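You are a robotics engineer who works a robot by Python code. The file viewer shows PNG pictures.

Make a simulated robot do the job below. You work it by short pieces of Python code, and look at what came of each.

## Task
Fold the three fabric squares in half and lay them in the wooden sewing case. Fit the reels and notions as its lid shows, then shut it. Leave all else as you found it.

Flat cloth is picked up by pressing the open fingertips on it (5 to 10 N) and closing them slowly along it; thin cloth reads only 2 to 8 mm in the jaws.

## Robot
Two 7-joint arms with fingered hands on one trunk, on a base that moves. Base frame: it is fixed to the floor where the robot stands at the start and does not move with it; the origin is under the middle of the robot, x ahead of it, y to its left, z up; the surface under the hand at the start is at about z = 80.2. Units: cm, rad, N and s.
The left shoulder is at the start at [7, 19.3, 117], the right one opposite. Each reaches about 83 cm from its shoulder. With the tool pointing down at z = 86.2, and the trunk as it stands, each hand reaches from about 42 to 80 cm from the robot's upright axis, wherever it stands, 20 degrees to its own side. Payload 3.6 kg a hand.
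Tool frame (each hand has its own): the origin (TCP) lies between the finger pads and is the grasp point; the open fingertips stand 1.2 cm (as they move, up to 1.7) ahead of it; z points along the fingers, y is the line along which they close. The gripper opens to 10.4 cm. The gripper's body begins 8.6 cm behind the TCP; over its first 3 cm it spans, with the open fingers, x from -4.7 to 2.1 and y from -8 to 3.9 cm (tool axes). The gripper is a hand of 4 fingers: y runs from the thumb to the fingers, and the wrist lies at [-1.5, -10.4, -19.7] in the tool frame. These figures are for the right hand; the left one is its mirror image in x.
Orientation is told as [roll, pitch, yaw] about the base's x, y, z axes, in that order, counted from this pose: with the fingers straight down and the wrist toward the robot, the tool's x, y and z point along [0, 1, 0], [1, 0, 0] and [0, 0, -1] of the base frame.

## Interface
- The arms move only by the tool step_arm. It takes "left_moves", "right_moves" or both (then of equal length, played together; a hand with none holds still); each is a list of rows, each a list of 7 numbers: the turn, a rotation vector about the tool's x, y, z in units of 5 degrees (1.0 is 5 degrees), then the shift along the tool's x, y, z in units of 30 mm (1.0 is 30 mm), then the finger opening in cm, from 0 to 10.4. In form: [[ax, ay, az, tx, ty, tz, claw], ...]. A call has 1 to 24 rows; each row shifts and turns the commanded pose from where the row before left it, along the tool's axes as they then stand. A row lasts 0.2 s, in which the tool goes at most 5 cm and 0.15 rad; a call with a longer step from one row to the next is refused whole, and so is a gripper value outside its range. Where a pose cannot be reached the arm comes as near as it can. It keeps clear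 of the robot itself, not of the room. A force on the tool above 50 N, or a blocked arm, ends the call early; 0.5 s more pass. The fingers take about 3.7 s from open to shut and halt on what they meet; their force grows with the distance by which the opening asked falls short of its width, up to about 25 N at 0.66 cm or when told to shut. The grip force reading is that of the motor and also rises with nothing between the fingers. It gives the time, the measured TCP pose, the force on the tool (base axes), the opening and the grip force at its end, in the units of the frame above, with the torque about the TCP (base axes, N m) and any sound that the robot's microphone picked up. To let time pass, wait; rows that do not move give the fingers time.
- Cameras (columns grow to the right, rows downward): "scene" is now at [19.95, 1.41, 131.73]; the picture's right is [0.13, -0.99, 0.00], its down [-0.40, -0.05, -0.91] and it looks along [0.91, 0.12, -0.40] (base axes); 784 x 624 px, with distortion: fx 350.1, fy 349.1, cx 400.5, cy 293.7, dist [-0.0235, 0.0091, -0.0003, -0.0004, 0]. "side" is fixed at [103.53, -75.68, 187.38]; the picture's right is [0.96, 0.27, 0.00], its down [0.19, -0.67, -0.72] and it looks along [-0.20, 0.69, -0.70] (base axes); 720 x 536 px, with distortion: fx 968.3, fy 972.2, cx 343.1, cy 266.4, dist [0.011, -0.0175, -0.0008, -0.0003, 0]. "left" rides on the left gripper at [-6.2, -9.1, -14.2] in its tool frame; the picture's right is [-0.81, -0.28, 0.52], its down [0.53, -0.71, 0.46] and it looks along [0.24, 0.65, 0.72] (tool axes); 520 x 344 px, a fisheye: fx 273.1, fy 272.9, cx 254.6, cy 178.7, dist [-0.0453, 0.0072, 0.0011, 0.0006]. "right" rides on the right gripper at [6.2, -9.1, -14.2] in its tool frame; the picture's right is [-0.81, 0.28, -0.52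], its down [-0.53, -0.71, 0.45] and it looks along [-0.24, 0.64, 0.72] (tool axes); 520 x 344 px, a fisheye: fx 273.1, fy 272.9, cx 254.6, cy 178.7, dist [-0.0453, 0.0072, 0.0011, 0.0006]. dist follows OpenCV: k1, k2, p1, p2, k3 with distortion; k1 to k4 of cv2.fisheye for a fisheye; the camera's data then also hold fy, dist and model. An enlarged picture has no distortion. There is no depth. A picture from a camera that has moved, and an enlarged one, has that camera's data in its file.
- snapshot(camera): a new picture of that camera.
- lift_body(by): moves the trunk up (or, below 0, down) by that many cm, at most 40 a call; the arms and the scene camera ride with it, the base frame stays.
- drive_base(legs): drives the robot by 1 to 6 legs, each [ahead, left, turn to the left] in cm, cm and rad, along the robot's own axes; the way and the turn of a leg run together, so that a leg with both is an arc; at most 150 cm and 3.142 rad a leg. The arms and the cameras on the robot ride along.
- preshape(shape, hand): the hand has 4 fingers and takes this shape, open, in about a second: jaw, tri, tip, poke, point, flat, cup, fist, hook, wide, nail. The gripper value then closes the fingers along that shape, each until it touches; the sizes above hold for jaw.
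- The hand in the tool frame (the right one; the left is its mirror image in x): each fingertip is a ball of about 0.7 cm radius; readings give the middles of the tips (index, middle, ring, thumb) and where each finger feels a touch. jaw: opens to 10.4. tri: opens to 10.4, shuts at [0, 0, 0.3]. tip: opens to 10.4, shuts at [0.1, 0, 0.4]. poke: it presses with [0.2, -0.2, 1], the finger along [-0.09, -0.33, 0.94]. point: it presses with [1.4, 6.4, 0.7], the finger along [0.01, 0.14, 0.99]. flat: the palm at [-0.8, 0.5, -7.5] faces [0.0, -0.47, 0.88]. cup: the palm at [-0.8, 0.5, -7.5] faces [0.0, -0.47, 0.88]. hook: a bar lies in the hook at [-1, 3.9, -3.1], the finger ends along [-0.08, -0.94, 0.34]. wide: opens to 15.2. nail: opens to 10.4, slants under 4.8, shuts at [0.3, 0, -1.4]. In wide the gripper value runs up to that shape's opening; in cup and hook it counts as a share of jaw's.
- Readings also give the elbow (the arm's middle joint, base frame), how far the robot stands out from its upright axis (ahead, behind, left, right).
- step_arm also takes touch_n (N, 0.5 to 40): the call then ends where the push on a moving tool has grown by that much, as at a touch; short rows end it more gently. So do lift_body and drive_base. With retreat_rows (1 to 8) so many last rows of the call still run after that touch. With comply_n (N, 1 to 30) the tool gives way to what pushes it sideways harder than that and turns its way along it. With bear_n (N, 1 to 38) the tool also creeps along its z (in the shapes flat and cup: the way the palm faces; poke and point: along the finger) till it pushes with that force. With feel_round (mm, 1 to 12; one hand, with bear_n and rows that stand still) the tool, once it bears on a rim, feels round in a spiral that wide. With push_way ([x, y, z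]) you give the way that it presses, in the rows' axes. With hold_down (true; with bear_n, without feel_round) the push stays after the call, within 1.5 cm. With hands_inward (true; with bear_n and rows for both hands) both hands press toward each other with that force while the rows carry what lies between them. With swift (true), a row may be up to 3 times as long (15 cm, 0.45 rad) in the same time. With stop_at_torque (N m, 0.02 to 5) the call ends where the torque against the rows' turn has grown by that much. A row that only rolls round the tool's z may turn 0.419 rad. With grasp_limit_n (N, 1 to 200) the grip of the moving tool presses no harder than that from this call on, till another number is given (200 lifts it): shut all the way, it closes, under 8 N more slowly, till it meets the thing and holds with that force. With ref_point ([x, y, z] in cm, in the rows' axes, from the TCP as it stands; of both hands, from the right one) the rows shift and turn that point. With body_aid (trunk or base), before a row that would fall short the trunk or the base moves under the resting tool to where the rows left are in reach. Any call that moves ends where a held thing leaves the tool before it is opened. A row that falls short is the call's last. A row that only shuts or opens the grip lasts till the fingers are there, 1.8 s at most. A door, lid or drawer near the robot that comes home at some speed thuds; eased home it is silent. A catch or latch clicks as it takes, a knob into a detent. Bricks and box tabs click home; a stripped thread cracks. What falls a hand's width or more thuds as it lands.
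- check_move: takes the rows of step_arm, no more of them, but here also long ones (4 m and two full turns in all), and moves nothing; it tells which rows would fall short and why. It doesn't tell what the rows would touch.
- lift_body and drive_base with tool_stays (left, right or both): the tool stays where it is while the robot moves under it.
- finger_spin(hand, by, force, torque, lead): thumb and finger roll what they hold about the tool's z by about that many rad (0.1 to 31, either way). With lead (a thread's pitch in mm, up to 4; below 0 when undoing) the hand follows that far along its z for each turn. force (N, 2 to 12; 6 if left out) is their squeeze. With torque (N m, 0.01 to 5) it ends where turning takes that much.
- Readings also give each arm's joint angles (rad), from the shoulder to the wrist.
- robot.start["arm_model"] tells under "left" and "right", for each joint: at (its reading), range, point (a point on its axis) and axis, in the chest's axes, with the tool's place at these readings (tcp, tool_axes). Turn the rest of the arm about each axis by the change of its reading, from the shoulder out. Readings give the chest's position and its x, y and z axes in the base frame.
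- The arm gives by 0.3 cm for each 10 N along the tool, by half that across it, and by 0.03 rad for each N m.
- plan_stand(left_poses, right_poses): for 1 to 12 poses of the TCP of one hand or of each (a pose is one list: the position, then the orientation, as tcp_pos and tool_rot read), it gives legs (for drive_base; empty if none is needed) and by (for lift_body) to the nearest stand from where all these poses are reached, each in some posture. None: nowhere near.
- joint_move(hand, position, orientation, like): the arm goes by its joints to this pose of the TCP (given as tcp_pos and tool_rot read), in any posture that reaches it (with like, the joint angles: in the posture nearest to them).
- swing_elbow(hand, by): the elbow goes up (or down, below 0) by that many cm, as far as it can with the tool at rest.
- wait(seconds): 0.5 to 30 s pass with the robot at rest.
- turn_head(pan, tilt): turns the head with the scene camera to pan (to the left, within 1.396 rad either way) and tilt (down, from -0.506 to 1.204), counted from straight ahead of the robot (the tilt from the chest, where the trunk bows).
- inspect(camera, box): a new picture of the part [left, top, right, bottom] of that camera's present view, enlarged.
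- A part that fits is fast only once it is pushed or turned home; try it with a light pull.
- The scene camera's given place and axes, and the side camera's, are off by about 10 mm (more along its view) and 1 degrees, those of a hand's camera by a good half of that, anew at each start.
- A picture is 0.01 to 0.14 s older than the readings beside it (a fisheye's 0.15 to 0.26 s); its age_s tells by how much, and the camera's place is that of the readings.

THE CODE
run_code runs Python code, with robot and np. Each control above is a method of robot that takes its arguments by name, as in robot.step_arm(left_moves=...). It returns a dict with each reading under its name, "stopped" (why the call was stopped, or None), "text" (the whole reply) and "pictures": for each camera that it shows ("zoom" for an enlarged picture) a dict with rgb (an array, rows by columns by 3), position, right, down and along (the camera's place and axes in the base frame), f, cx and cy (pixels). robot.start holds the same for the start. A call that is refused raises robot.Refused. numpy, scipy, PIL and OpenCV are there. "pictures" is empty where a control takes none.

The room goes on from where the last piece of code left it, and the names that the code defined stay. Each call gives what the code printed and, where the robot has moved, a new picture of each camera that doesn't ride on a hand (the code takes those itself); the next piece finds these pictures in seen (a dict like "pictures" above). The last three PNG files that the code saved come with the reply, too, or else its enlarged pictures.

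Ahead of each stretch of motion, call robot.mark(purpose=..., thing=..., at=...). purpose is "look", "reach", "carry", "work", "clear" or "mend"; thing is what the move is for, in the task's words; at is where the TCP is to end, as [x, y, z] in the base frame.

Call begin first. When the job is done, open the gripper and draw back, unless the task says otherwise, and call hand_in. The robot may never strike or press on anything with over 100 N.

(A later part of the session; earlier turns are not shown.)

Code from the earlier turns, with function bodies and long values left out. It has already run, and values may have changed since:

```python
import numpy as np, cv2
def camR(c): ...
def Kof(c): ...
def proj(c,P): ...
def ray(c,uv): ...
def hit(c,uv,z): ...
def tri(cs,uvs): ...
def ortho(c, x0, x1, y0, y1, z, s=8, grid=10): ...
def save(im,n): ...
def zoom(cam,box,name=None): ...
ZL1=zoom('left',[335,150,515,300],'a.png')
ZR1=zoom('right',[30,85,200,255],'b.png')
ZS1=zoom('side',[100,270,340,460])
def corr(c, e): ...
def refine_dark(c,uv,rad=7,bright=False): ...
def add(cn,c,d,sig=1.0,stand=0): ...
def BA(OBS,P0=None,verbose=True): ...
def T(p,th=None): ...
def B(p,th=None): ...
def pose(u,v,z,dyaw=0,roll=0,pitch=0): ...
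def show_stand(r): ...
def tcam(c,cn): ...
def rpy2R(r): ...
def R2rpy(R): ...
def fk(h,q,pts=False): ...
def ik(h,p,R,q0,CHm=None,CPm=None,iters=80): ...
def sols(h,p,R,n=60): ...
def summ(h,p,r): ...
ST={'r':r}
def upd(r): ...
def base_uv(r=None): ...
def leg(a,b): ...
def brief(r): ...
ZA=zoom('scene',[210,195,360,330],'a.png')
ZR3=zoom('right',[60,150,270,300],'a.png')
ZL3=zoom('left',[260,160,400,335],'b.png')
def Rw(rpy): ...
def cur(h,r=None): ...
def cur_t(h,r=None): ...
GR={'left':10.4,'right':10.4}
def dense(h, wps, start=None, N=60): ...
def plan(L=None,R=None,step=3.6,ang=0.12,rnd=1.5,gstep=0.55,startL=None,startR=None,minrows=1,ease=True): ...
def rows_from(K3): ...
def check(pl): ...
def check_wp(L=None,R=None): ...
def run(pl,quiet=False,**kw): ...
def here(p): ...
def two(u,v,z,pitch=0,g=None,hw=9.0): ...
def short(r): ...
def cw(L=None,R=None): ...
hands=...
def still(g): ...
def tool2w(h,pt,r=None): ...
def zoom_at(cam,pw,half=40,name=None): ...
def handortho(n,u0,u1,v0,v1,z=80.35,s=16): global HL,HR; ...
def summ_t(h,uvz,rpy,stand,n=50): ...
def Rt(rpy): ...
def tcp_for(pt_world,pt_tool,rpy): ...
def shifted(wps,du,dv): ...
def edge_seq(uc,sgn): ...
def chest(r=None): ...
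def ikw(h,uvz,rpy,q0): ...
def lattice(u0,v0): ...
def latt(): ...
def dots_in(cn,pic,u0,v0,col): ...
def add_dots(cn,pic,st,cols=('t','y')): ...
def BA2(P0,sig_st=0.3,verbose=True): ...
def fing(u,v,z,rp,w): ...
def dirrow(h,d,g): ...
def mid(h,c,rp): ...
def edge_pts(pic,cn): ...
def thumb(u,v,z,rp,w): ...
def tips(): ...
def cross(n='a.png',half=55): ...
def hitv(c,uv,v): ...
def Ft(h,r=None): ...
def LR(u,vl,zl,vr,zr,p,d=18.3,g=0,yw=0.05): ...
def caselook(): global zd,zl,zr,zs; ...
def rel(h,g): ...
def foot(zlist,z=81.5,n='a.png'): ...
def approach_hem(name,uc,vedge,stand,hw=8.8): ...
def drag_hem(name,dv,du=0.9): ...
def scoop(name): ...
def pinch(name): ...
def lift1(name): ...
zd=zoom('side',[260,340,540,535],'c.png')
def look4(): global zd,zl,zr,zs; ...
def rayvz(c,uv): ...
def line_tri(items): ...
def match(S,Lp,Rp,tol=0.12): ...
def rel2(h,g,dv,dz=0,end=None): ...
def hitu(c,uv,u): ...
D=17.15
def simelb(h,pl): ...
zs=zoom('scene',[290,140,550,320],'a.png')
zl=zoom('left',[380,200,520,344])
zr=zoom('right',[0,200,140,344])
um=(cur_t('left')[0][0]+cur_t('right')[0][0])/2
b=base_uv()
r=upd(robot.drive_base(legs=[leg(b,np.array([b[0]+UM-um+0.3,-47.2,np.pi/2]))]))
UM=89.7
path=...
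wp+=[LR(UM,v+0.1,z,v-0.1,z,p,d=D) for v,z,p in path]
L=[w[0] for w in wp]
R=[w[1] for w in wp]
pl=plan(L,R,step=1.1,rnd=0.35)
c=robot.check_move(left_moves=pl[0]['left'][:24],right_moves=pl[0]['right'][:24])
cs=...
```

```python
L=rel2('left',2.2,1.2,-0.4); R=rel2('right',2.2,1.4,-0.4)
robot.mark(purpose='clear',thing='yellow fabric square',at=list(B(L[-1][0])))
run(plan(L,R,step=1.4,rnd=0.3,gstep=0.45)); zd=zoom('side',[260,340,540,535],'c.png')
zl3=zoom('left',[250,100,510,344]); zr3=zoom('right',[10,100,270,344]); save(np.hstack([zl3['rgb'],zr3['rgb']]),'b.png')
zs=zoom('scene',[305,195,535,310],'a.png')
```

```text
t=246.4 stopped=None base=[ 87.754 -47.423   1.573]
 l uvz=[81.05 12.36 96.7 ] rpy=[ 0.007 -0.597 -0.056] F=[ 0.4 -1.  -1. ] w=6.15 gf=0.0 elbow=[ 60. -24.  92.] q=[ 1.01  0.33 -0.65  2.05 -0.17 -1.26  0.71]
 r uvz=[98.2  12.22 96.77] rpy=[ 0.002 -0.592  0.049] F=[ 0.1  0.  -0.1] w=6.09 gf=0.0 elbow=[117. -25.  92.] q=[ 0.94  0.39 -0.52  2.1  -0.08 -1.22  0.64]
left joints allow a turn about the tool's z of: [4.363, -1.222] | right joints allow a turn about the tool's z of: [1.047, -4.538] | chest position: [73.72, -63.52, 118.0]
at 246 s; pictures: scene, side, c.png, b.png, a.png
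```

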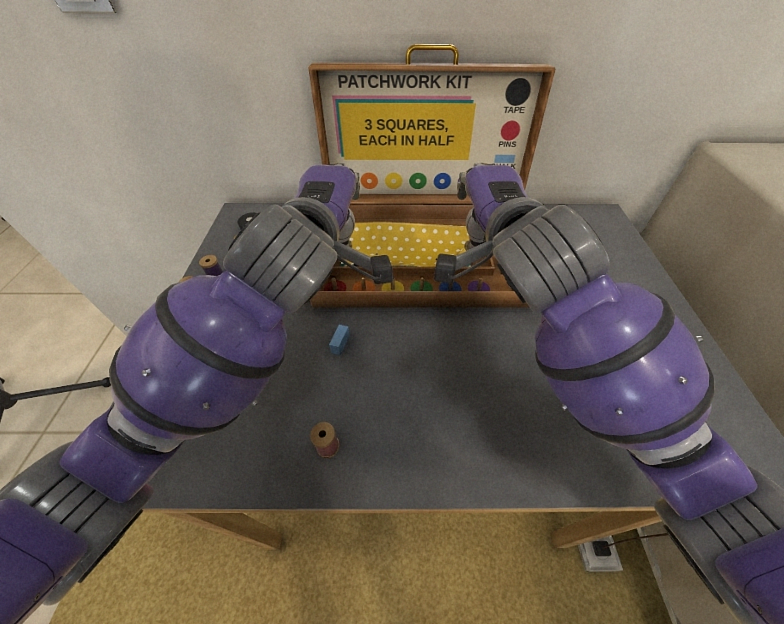

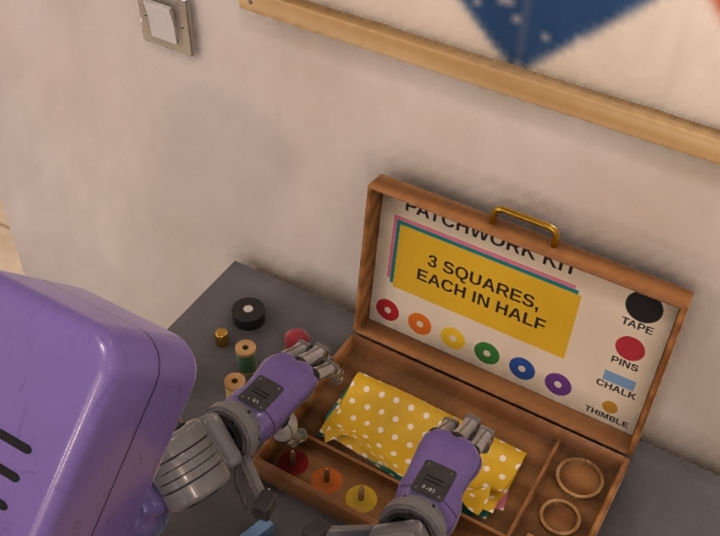

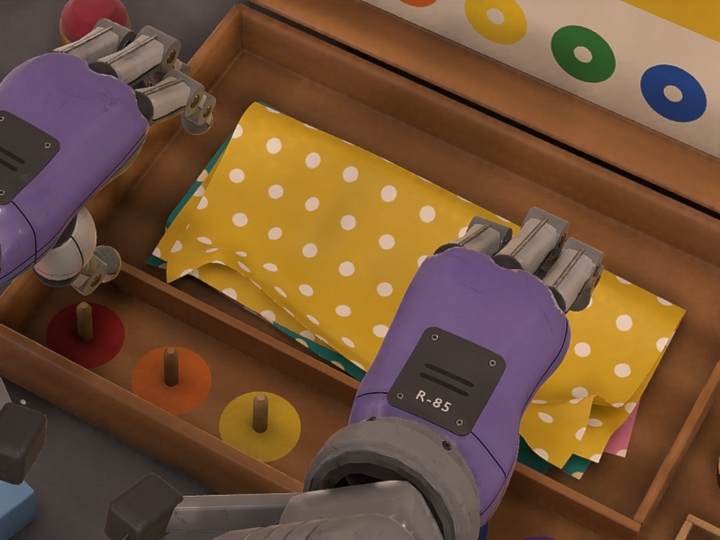

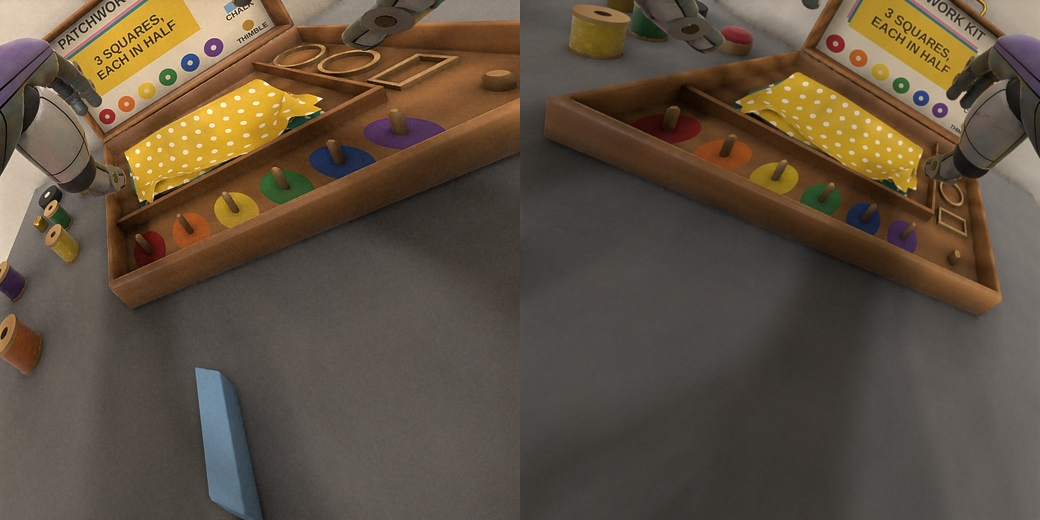

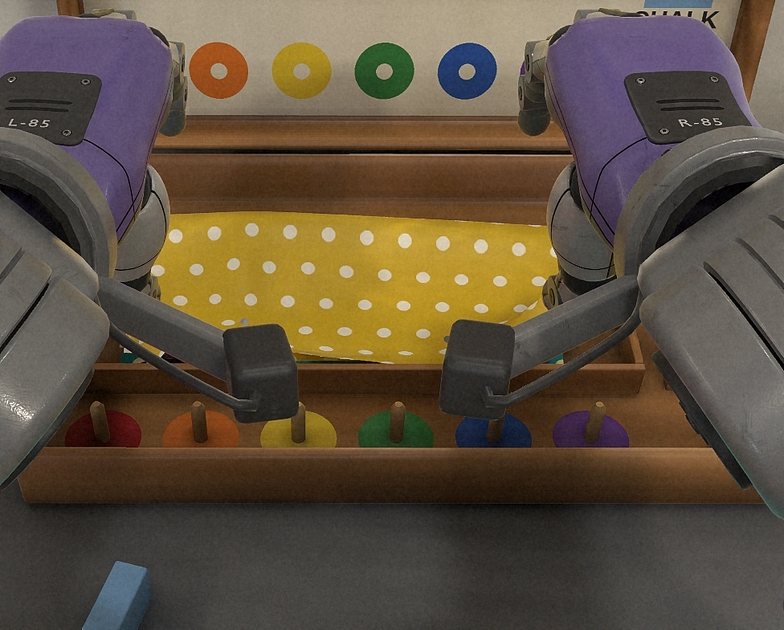

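```python
CL=zoom_at('left',B([79,1.8,81]),50); CS=zoom('scene',[320,318,362,360]); CR=zoom_at('right',B([79,1.8,81]),50); CD=zoom('side',[225,496,285,536])
save(np.hstack([CL['rgb'],CR['rgb']]),'a.png'); save(CS['rgb'],'b.png'); save(CD['rgb'],'c.png')
```

```text
at 246 s; pictures: a.png, b.png, c.png
```

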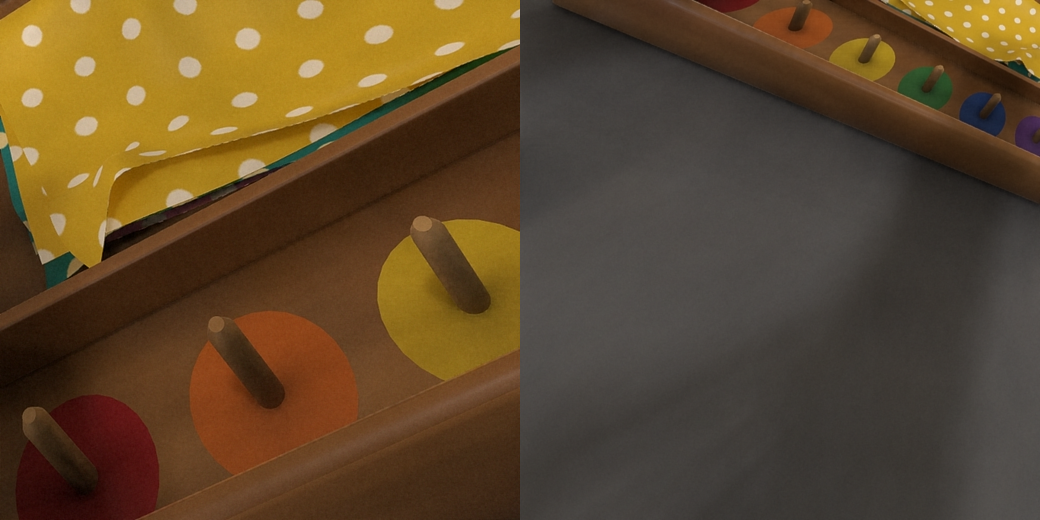

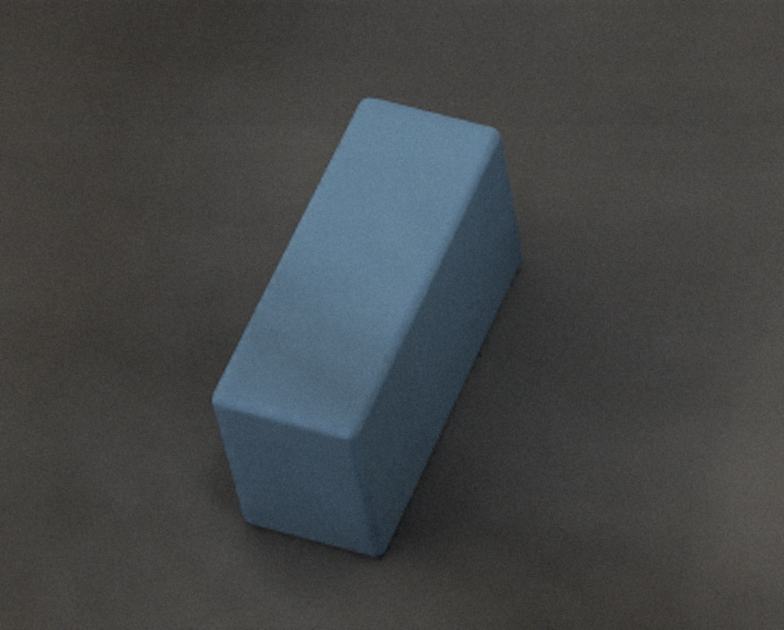

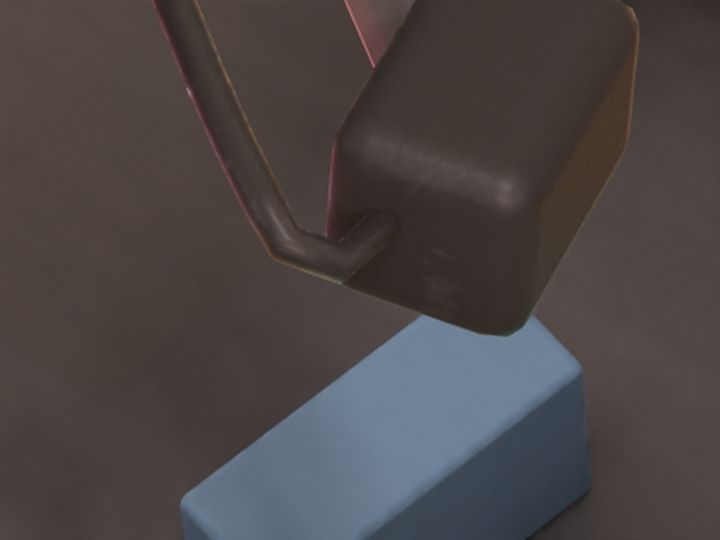

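```python
a,d=tcam(CS,'scene'),tcam(CD,'side')
for n,p,q in[('FLt',(212,400),(181,500)),('BRt',(500,131),(581,368)),('BRb',(522,263),(591,488))]: print(n,tri([a,d],[p,q]))
for zt in(82.2,82.4): print(np.round(hit(a,[(212,400),(353,438),(500,131),(365,96)],zt),2))
print(np.round(hit(a,[(245,521),(383,558),(522,263)],80.5),2))
NS=zoom('scene',[222,203,312,275]); ND=zoom('side',[205,285,325,375]); save(NS['rgb'],'a.png'); save(ND['rgb'],'b.png')
RD=zoom('side',[520,436,640,536]); save(RD['rgb'],'c.png')
```

```text
FLt (array([ 7.79443783e+01, -6.25079972e-02,  8.31790245e+01]), [0.04, 0.04])
BRt (array([80.48920655,  3.26958525, 83.13390558]), [0.04, 0.04])
BRb (array([80.43881116,  3.33621422, 80.6414221 ]), [0.06, 0.06])
[[7.774e+01 5.300e-01 8.220e+01]
 [7.923e+01 8.000e-02 8.220e+01]
 [8.035e+01 3.910e+00 8.220e+01]
 [7.887e+01 4.360e+00 8.220e+01]]
[[ 7.779e+01  4.000e-01  8.240e+01]
 [ 7.928e+01 -4.000e-02  8.240e+01]
 [ 8.039e+01  3.760e+00  8.240e+01]
 [ 7.891e+01  4.210e+00  8.240e+01]]
[[77.89  0.15 80.5 ]
 [79.37 -0.29 80.5 ]
 [80.46  3.38 80.5 ]]
at 246 s; pictures: a.png, b.png, c.png
```

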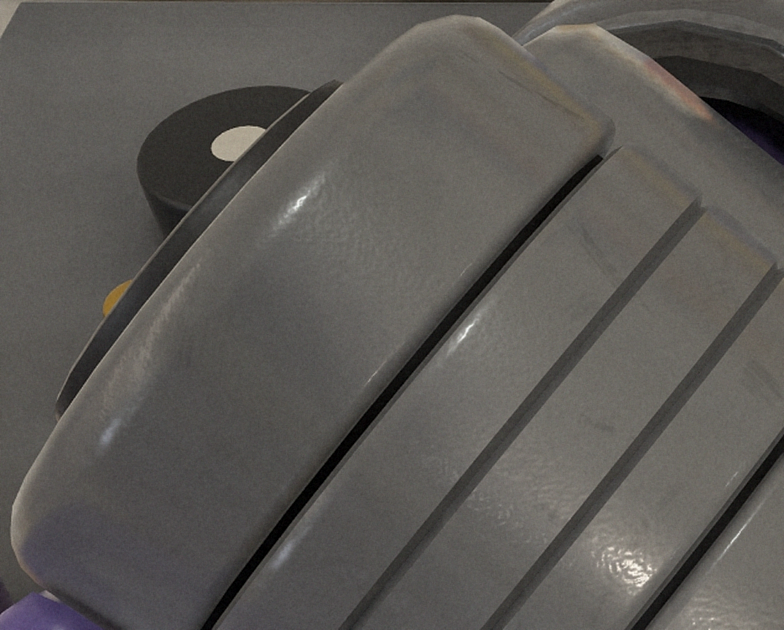

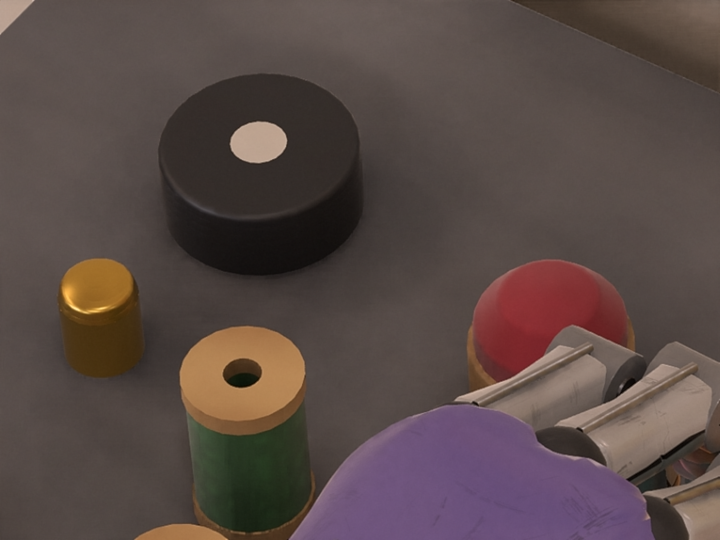

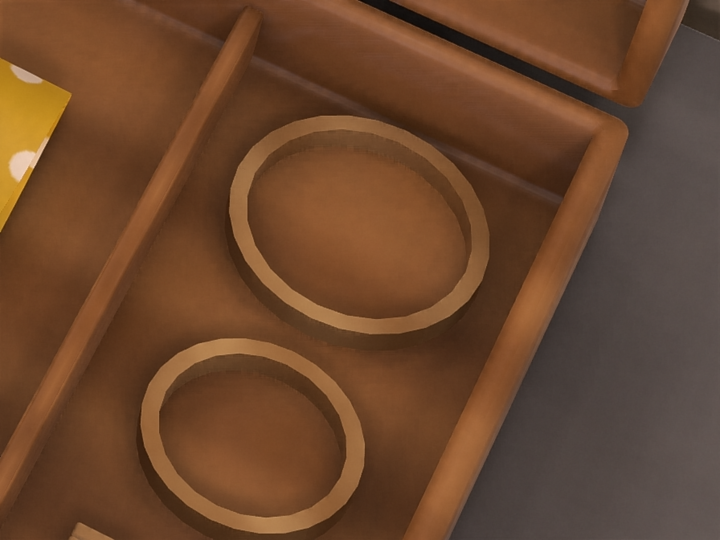

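```python
def circ(c,pts,z):
    p=hit(c,pts,z)[:,:2]; A=np.c_[2*p,np.ones(len(p))]; s=np.linalg.lstsq(A,(p**2).sum(1),rcond=None)[0]; R_=np.sqrt(s[2]+s[0]**2+s[1]**2)
    return np.round(s[:2],2),round(2*R_,2),np.round(np.abs(np.linalg.norm(p-s[:2],axis=1)-R_).max(),2)
d=tcam(RD,'side')
print('tape ring in',circ(d,[(247,205),(345,129),(471,232),(375,318),(280,150),(440,172),(440,297),(280,274)],81.85),'out',circ(d,[(229,205),(345,115),(490,232),(378,334)],81.85))
print('pin ring in',circ(d,[(160,415),(238,354),(346,450),(268,517)],81.85),'out',circ(d,[(141,415),(238,338),(365,452),(270,533)],81.85))
print('ring h',[np.round(hit(d,[(375,349)],z)[0],2) for z in(81.1,81.3)],hit(d,[(375,334)],81.85))
print('rim',hit(d,[(600,133),(627,122),(405,538),(447,538),(300,0)],84.35)); print('floor corner',hit(d,[(562,200)],81.3)); print('divider',hit(d,[(245,10),(262,15),(0,505)],82.95))
d=tcam(ND,'side')
for zt in(82.5,82.7,82.9): print('tape',zt,circ(d,[(159,155),(360,145),(260,73),(260,220),(190,97),(330,97)],zt),circ(d,[(166,215),(262,274),(363,205),(200,257),(330,255)],80.5))
print('thimble base',circ(d,[(64,345),(80,370),(105,376),(130,368),(143,345)],80.5))
for zt in (82.6,82.9,83.2): print('thimble top',zt,circ(d,[(59,298),(98,259),(138,295),(100,322)],zt))
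for zt in(84.7,85): print('green',circ(d,[(180,372),(243,326),(305,372),(243,421)],zt),circ(d,[(223,372),(243,358),(262,372),(243,387)],zt))
print(circ(d,[(194,500),(215,528),(255,538),(295,525),(315,490)],80.5))
save(np.hstack([cv2.resize(x['rgb'],(520,420)) for x in(ZA,ZS1)]),'a.png'); save(np.vstack([np.hstack([ZL1['rgb'],ZL3['rgb']]),np.hstack([ZR1['rgb'],ZR3['rgb']])]),'b.png')
```

```text
tape ring in (array([109.5,  29.9]), np.float64(5.15), np.float64(0.05)) out (array([109.5 ,  29.89]), np.float64(6.06), np.float64(0.01))
pin ring in (array([109.52,  23.26]), np.float64(4.2), np.float64(0.0)) out (array([109.52,  23.27]), np.float64(5.04), np.float64(0.0))
ring h [array([111.01,  27.35,  81.1 ]), array([111.03,  27.22,  81.3 ])] [[110.92774022  27.21458558  81.85      ]]
rim [[113.62259403  33.33831387  84.35      ]
 [114.0567811   33.96312427  84.35      ]
 [113.5800472   20.95658341  84.35      ]
 [114.36453863  21.43722569  84.35      ]
 [106.23210997  33.22339696  84.35      ]]
floor corner [[113.32680798  33.39232728  81.3       ]]
divider [[105.03137058  33.32981247  82.95      ]
 [105.4368128   33.40726003  82.95      ]
 [105.49967391  17.9258908   82.95      ]]
tape 82.5 (array([56.93, 31.15]), np.float64(4.92), np.float64(0.09)) (array([56.96, 31.21]), np.float64(4.92), np.float64(0.04))
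tape 82.7 (array([57.05, 31.  ]), np.float64(4.91), np.float64(0.09)) (array([56.96, 31.21]), np.float64(4.92), np.float64(0.04))
tape 82.9 (array([57.17, 30.85]), np.float64(4.9), np.float64(0.09)) (array([56.96, 31.21]), np.float64(4.92), np.float64(0.04))
thimble base (array([56.4 , 25.22]), np.float64(1.92), np.float64(0.03))
thimble top 82.6 (array([56.47, 25.19]), np.float64(1.99), np.float64(0.03))
thimble top 82.9 (array([56.66, 24.99]), np.float64(1.98), np.float64(0.03))
thimble top 83.2 (array([56.84, 24.79]), np.float64(1.97), np.float64(0.03))
green (array([62.12, 23.43]), np.float64(2.91), np.float64(0.0)) (array([62.11, 23.45]), np.float64(0.9), np.float64(0.0))
green (array([62.28, 23.23]), np.float64(2.9), np.float64(0.0)) (array([62.27, 23.24]), np.float64(0.9), np.float64(0.0))
(array([62.16, 23.4 ]), np.float64(2.87), np.float64(0.02))
at 246 s; pictures: a.png, b.png
```

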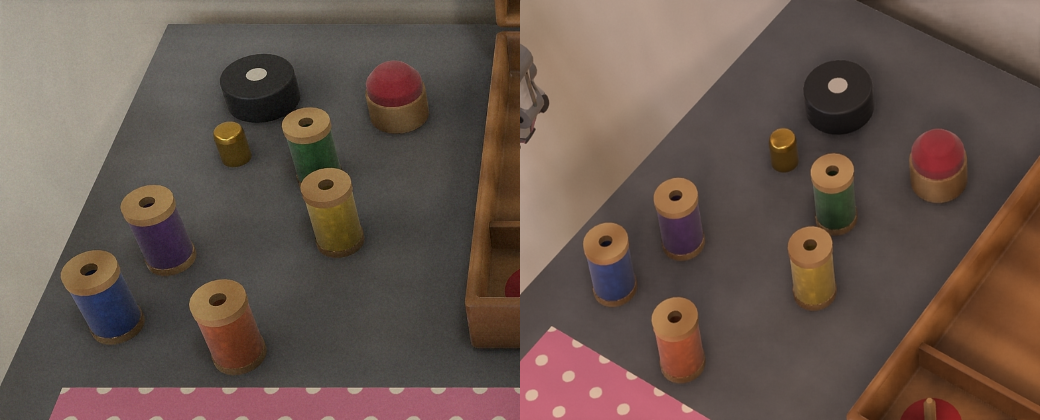

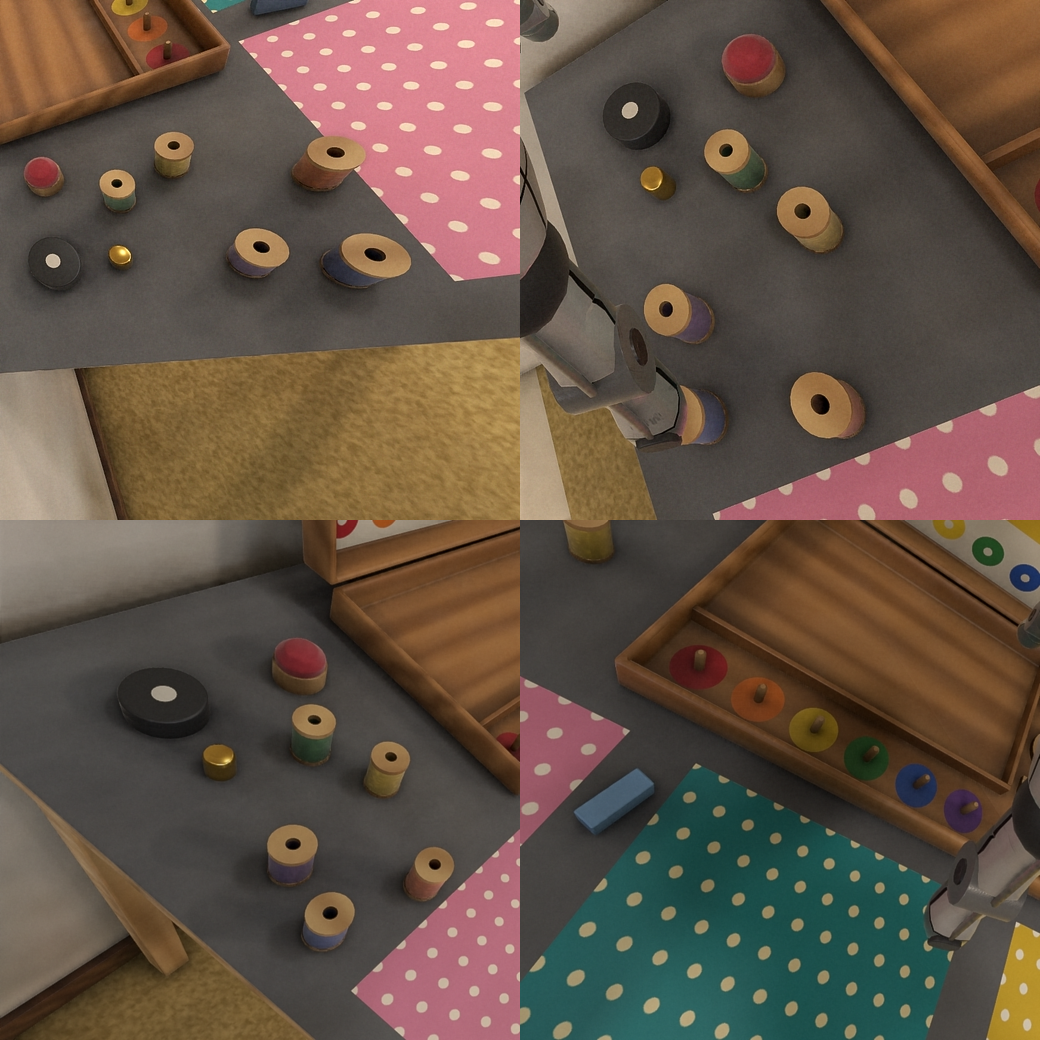

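```python
robot.mark(purpose='reach',thing='orange reel',at=list(B([60.4,8.7,83.8])))
r=upd(robot.preshape(shape='tri',hand='left')); GR['left']=r['left_grip_width']; brief(r); print(r['left_fingertips'])
hands('a.png'); z=zoom('side',[200,310,380,480],'b.png')
```

```text
t=247.3 stopped=None base=[ 87.754 -47.423   1.573]
 l uvz=[81.06 12.35 96.71] rpy=[ 0.005 -0.597 -0.058] F=[ 0.4 -0.9 -1. ] w=9.80 gf=0.1 elbow=[ 60. -24.  92.] q=[ 1.01  0.33 -0.65  2.05 -0.17 -1.26  0.71]
 r uvz=[98.2  12.24 96.75] rpy=[ 0.002 -0.592  0.049] F=[ 0.3 -0.  -0.1] w=6.09 gf=0.1 elbow=[117. -25.  92.] q=[ 0.94  0.39 -0.52  2.1  -0.08 -1.22  0.64]
chest position: [73.71, -63.53, 118.0]
[[-0.93, 5.71, 0.29], [0.9, 5.92, 0.41], [2.52, -0.69, -4.88], [0.04, -5.87, 0.16]]
at 248 s; pictures: scene, side, a.png, b.png
```

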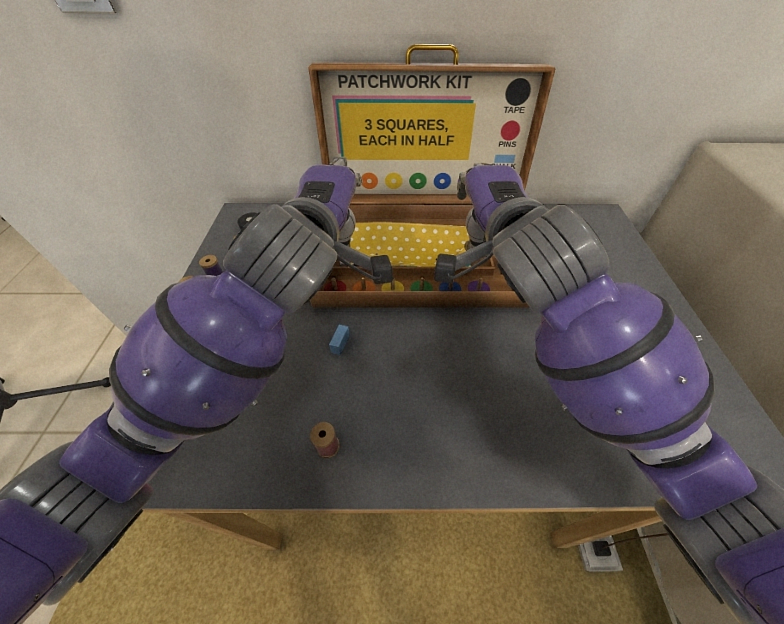

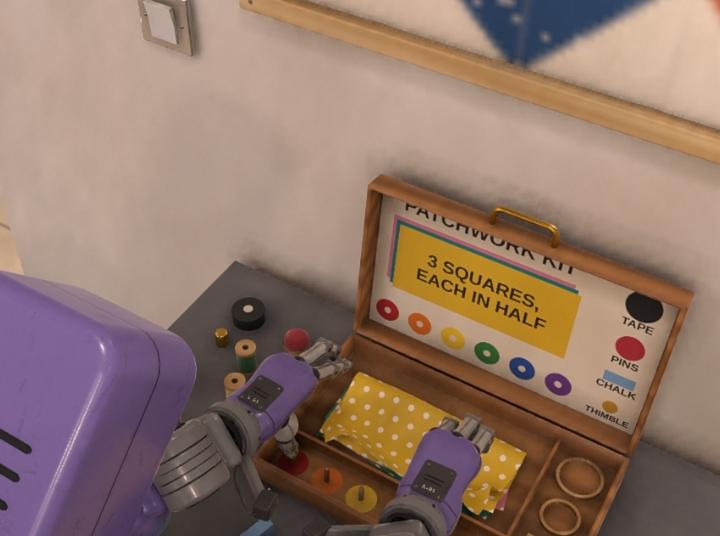

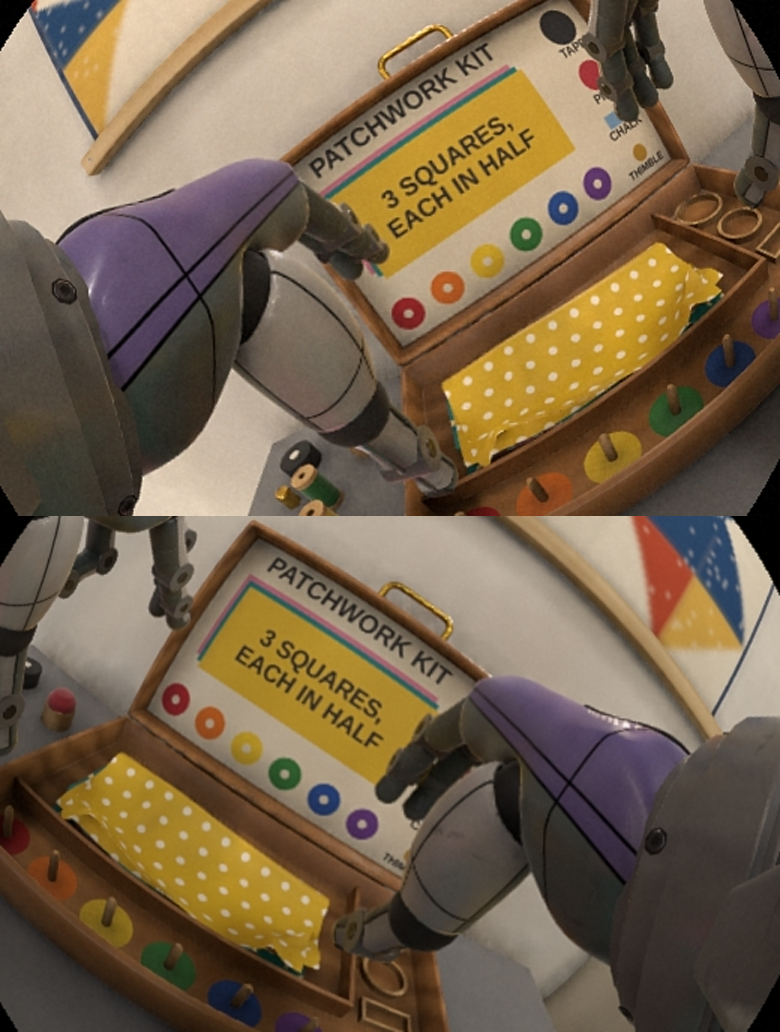

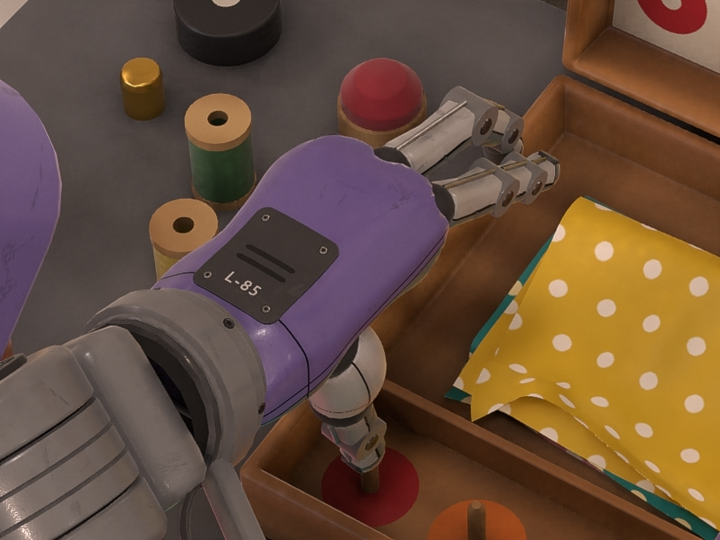

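```python
REEL={'red':(79.18,-13.84),'orange':(60.39,8.71),'yellow':(64.49,17.58),'green':(62.25,23.27),'blue':(52.98,10.81),'purple':(54.6,16.07)}
PEG={'red':(76.96,12.86),'orange':(82.0,12.87),'yellow':(87.13,12.88),'green':(92.22,12.9),'blue':(97.33,12.91),'purple':(102.44,12.92)}
ZG=84.1
for n,yw in[('red',-1.3),('red',-0.9),('orange',-0.4),('yellow',-0.5),('green',-0.4),('purple',-0.7),('blue',-0.4)]:
    p=np.array(REEL[n]); q=np.array(PEG[n])
    L=[(np.r_[p,90],(0,0,yw),4.6),(np.r_[p,ZG],(0,0,yw),4.6),(np.r_[p,91],(0,0,yw),4.6),(np.r_[q,91],(0,0,-0.7),4.6),(np.r_[q,85],(0,0,-0.7),4.6)]
    print(n,yw,end=''); cw(L,None) if n not in('green','blue','purple') else cw(L,[((115,-3,93),(0,-0.2,0.7),6)]*5)
```

```text
red -1.3    every row is in reach
red -0.9    left hand would fall short: row 1, 2, 3 (row 1: joint 4 at its end (1 is at the shoulder); short by 5.0 cm and 0.175 rad; another posture of the arm reaches the last pose; with body_aid the robot looks for a place from which the rows are in reach)
orange -0.4    every row is in reach
yellow -0.5    every row is in reach
green -0.4    every row is in reach
purple -0.7    every row is in reach
blue -0.4    every row is in reach
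at 251 s; pictures: scene, side
```

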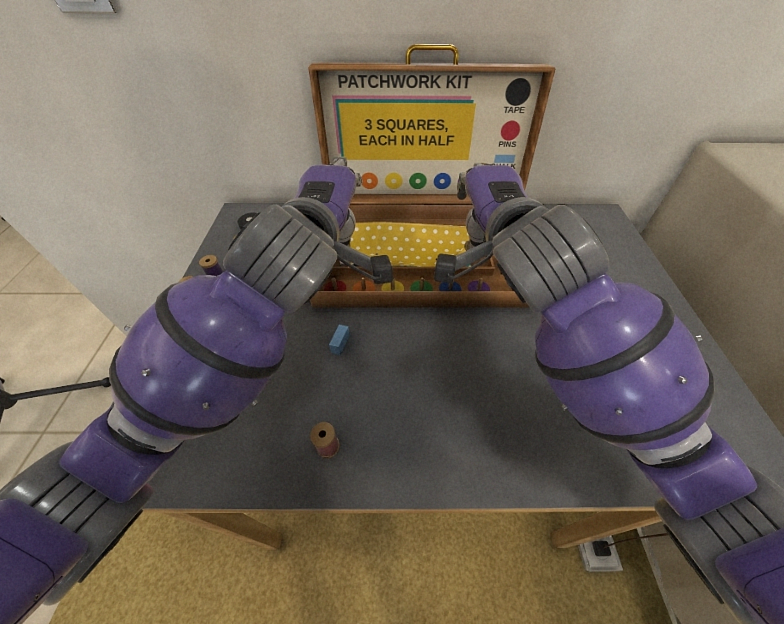

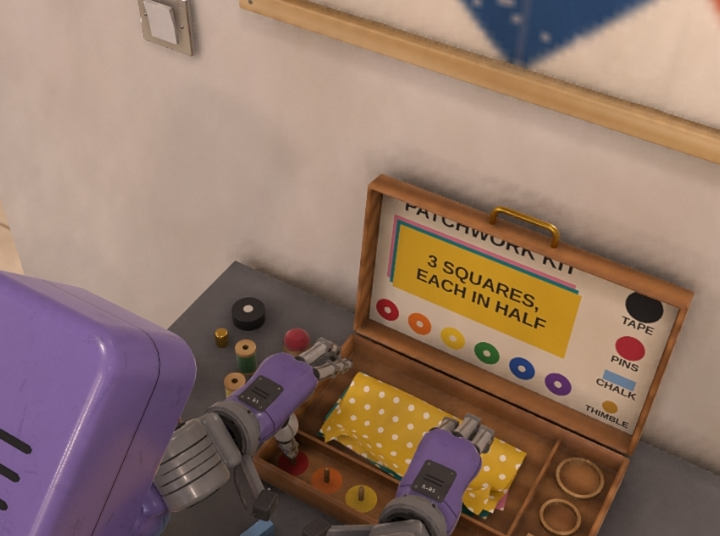

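```python
n='orange'; p=np.array(REEL[n])
L=[((66,9.3,93.5),(0,-0.15,-0.38),5.8),(np.r_[p,87.0],(0,0,-0.5),4.6)]
R=[((111,0.5,95.5),(0,-0.3,0.52),6.1),((115,-3,94),(0,-0.2,0.7),6.1)]
pl=plan(L,R,step=3.2,rnd=2.0); c=robot.check_move(left_moves=pl[0]['left'],right_moves=pl[0]['right']); short(c)
if 'short' not in c['text']:
    run(pl); print(ST['r']['left_fingertips']); hands('a.png')
    ZH=zoom_at('left',B(np.r_[p,84]),45,'b.png')
```

```text
every row is in reach
t=257.0 stopped=None base=[ 87.754 -47.423   1.573]
 l uvz=[60.52  8.61 86.93] rpy=[ 0.    -0.007 -0.497] F=[ 0.6  1.  -0.1] w=4.61 gf=0.1 elbow=[ 46. -27. 100.] q=[ 1.06  0.86 -0.46  1.69  1.06 -1.19 -0.11]
 r uvz=[114.97  -3.01  94.04] rpy=[-0.005 -0.204  0.695] F=[-0.   0.1 -0.1] w=6.12 gf=0.0 elbow=[137. -39. 110.] q=[ 0.23  1.35  0.19  2.16  1.51 -0.79 -0.22]
left joints allow a turn about the tool's z of: [1.745, -1.571] | right joints allow a turn about the tool's z of: [2.618, -3.142] | chest position: [73.71, -63.55, 118.05]
[[-0.91, 3.02, 0.38], [0.9, 3.04, 0.38], [2.47, -0.69, -5.55], [-0.04, -3.09, 0.27]]
at 257 s; pictures: scene, side, a.png, b.png
```

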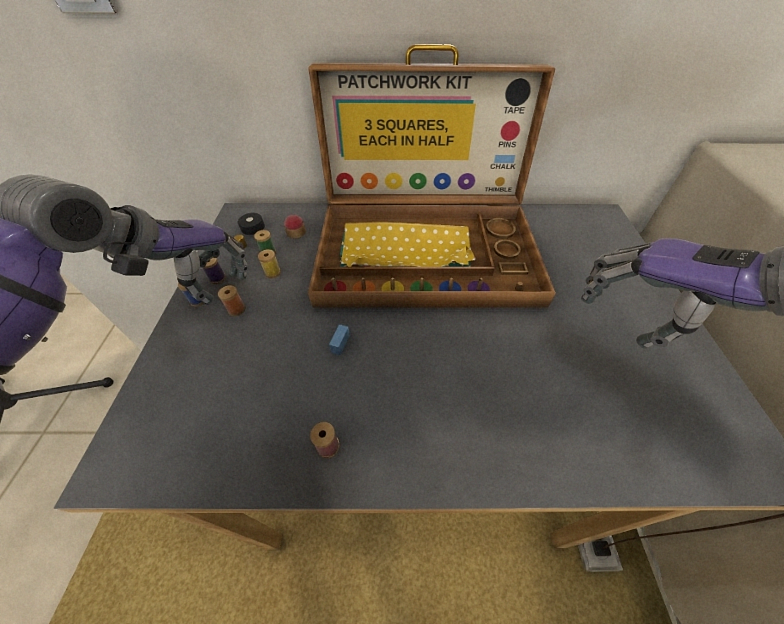

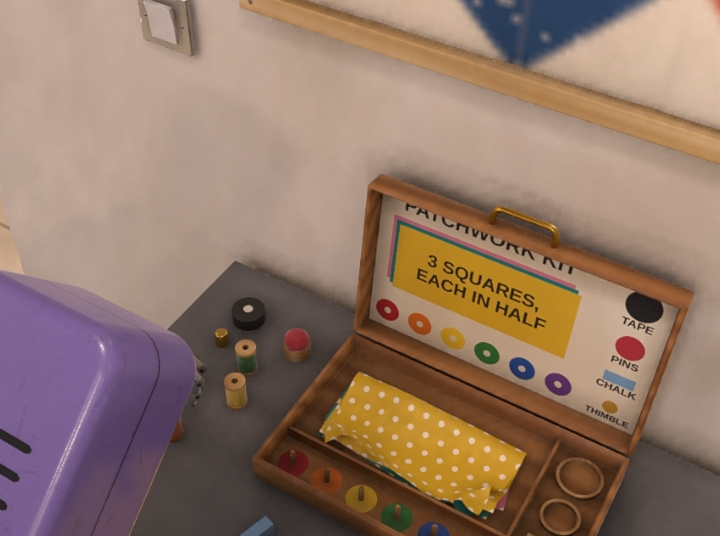

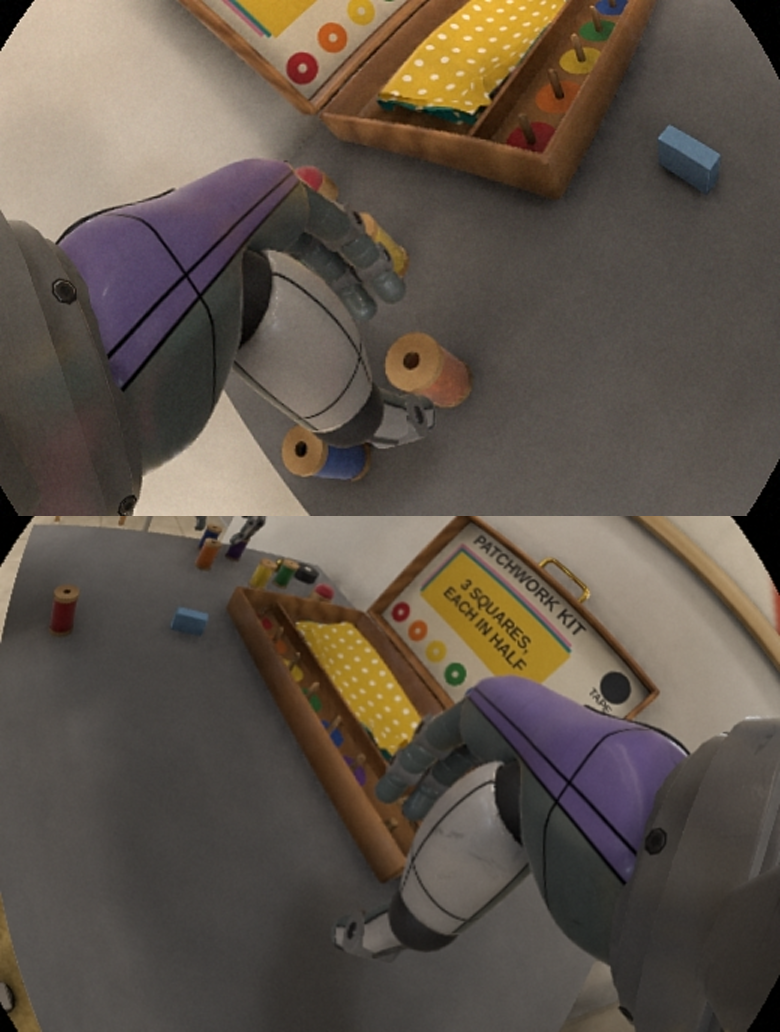

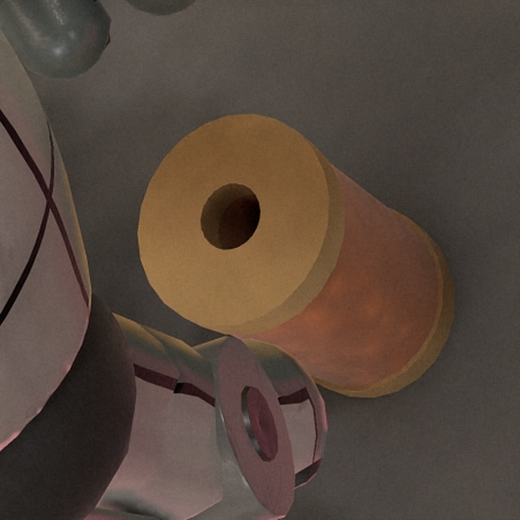

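```python
c=tcam(ZH,'left')
for zt in(84.45,84.75): print(zt,hit(c,[(231,216)],zt),circ(c,[(137,225),(245,114),(329,215),(225,333),(170,142),(305,140),(300,290),(160,300)],zt))
for zt in(80.2,80.5): print(zt,circ(c,[(455,300),(420,376),(360,397),(447,262),(447,335)],zt))
ZS=zoom('scene',[205,272,255,322],'a.png'); RS=zoom('scene',[475,205,565,305],'b.png'); ZT=zoom('scene',[222,203,312,275],'c.png')
print(cur_t('left'))
```

```text
84.45 [[60.50392896  8.95336157 84.45      ]] (array([60.47,  8.97]), np.float64(3.06), np.float64(0.07))
84.75 [[60.52200065  8.75850748 84.75      ]] (array([60.49,  8.78]), np.float64(3.01), np.float64(0.07))
80.2 (array([60.51,  8.74]), np.float64(2.93), np.float64(0.01))
80.5 (array([60.53,  8.59]), np.float64(2.89), np.float64(0.01))
(array([60.52435838,  8.60817302, 86.93      ]), array([ 0.        , -0.007     , -0.49699694]))
at 257 s; pictures: a.png, b.png, c.png
```

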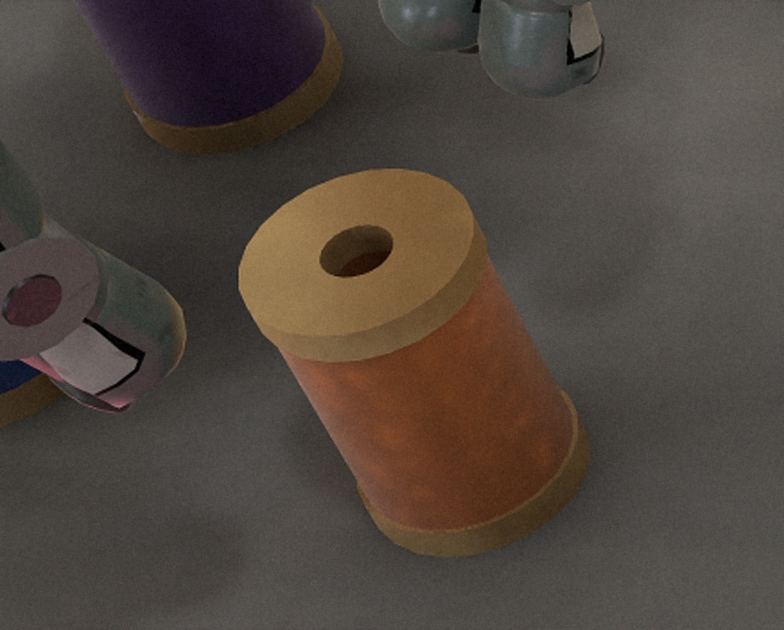

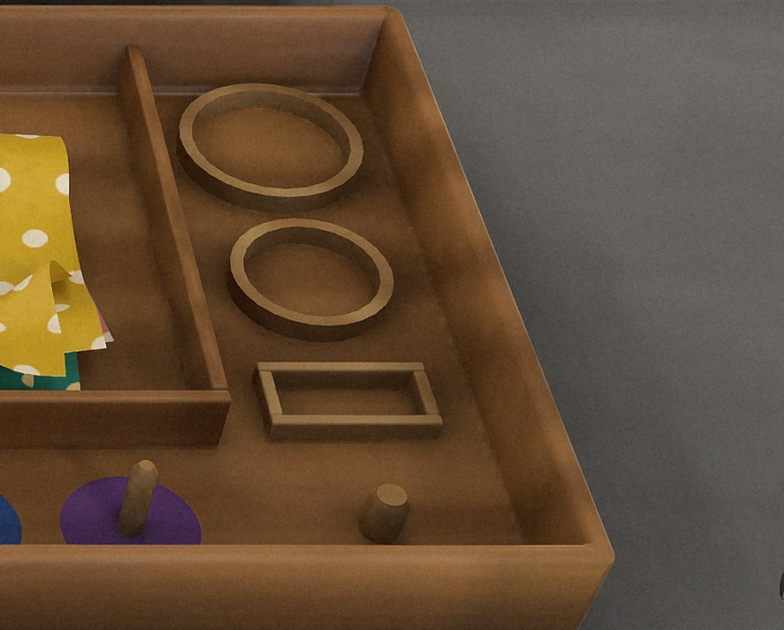

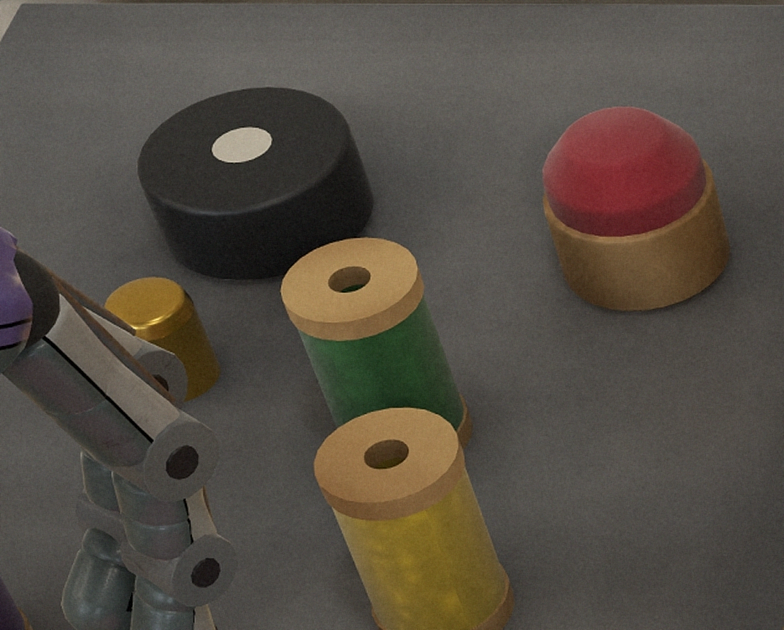

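```python
from scipy.optimize import least_squares
from scipy.ndimage import map_coordinates
def cpts(C,r,ax,ang):
    ax=np.array(ax,float); ax/=np.linalg.norm(ax); e1=np.cross([0,1.,0],ax); e1/=np.linalg.norm(e1); e2=np.cross(ax,e1)
    return np.array(C)+r*(np.cos(ang)[:,None]*e1+np.sin(ang)[:,None]*e2)
def edges(c,uv,nrm,win,minG=2.0):
    if 'blur' not in c: c['blur']=cv2.GaussianBlur(c['rgb'].astype('f4'),(0,0),1.2)
    t=np.arange(-win-1,win+1.01,0.5); X=uv[:,None,:]+t[None,:,None]*nrm[:,None,:]
    pr=np.stack([map_coordinates(c['blur'][...,k],[X[...,1],X[...,0]],order=1,mode='nearest') for k in range(3)],-1)
    g=np.linalg.norm(pr[:,4:]-pr[:,:-4],axis=2)/2; tt=t[2:-2]
    gw=g*np.exp(-0.5*(tt/(win*0.9))**2); i=np.clip(gw.argmax(1),1,len(tt)-2); k=np.arange(len(i))
    a,b_,d=g[k,i-1],g[k,i],g[k,i+1]; off=np.clip(0.5*(a-d)/np.minimum(a-2*b_+d,-1e-6),-1,1)*0.5
    H,W=c['rgb'].shape[:2]; ok=(b_>minG)&(uv[:,0]>2)&(uv[:,0]<W-2)&(uv[:,1]>2)&(uv[:,1]<H-2)
    return uv+(tt[i]+off)[:,None]*nrm,ok
def efit(model,x0,cams,free,wins=(14,8,4,3),prior=None,minG=1.5):
    # model(x,cam)->list of (N,3) curves ; visible parts chosen by the model
    x=np.array(x0,float); free=list(free)
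    for win in wins:
        obs=[]; xs=x.copy()
        for c in cams:
            for j,cv in enumerate(model(x,c,xs)):
                uv=proj(c,cv); tg=np.gradient(uv,axis=0); nr=np.c_[tg[:,1],-tg[:,0]]; nr/=np.linalg.norm(nr,axis=1)[:,None]+1e-9
                e,ok=edges(c,uv,nr,win,minG); obs.append((e,nr,ok))
        def res(y):
            z=x.copy(); z[free]=y; out=[]; k=0
            for c in cams:
                for cv in model(z,c,xs):
                    e,nr,ok=obs[k]; k+=1; out.append((((proj(c,cv)-e)*nr).sum(1))[ok])
            if prior is not None: out.append(prior(z))
            return np.concatenate(out)
        s=least_squares(res,x[free],loss='cauchy',f_scale=max(0.7,win/5)); x[free]=s.x
    rr=res(s.x); return x,(round(float(np.mean(np.abs(rr)<1.5)),2),len(rr))
def eshow(model,x,cams,n):
    ims=[]
    for c in cams:
        im=c['rgb'].copy()
        for cv in model(x,c,x):
            for p in proj(c,cv): cv2.circle(im,(int(round(p[0])),int(round(p[1]))),1,(0,255,0),-1)
        ims.append(cv2.resize(im,None,fx=520/im.shape[0],fy=520/im.shape[0],interpolation=cv2.INTER_AREA))
    save(np.hstack(ims),n)
FULL=np.linspace(0,2*np.pi,60,endpoint=False)
def facing(C,c,half=1.25,n=30,back=False):
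    d=c['position']-C; return np.arctan2(d[1],d[0])+(np.pi if back else 0)+np.linspace(-half,half,n)
def reel_model(x,c,xs):
    # x: top centre u,v,z, tilt_u,tilt_v, H, R, rhole
    ax=np.array([x[3],x[4],1.]); ax/=np.linalg.norm(ax); Ct=x[:3]; Cb=Ct-ax*x[5]
    return [cpts(Ct,x[6],ax,facing(xs[:3],c,1.6,36,True)),cpts(Ct,x[6],ax,facing(xs[:3],c,1.3,24)),cpts(Ct,x[7],ax,FULL[::2]),cpts(Cb,x[6],ax,facing(xs[:3],c,1.3,36))]
cams=[tcam(ZH,'left'),tcam(ZS,'scene')]
print(tri(cams,[(231,216),(356,251)]))
for cc in ([cams[0]],[cams[1]],cams):
    x0=[60.5,8.75,84.75,0,0,4.4,1.45,0.45]
    x,q=efit(reel_model,x0,cc,[0,1,2,5,6,7] if len(cc)==2 else [0,1,5,6,7]); print(np.round(x,3),q)
eshow(reel_model,x,cams,'a.png')
```

```text
(array([60.55495755,  8.61495237, 85.06061557]), [0.05, 0.05])
[60.511  8.778 84.75   0.     0.     4.635  1.468  0.457] (0.98, 126)
[60.348  8.958 84.75   0.     0.     4.634  1.452  0.453] (0.99, 126)
[60.531  8.58  85.056  0.     0.     4.543  1.441  0.449] (0.68, 234)
at 257 s; pictures: a.png
```

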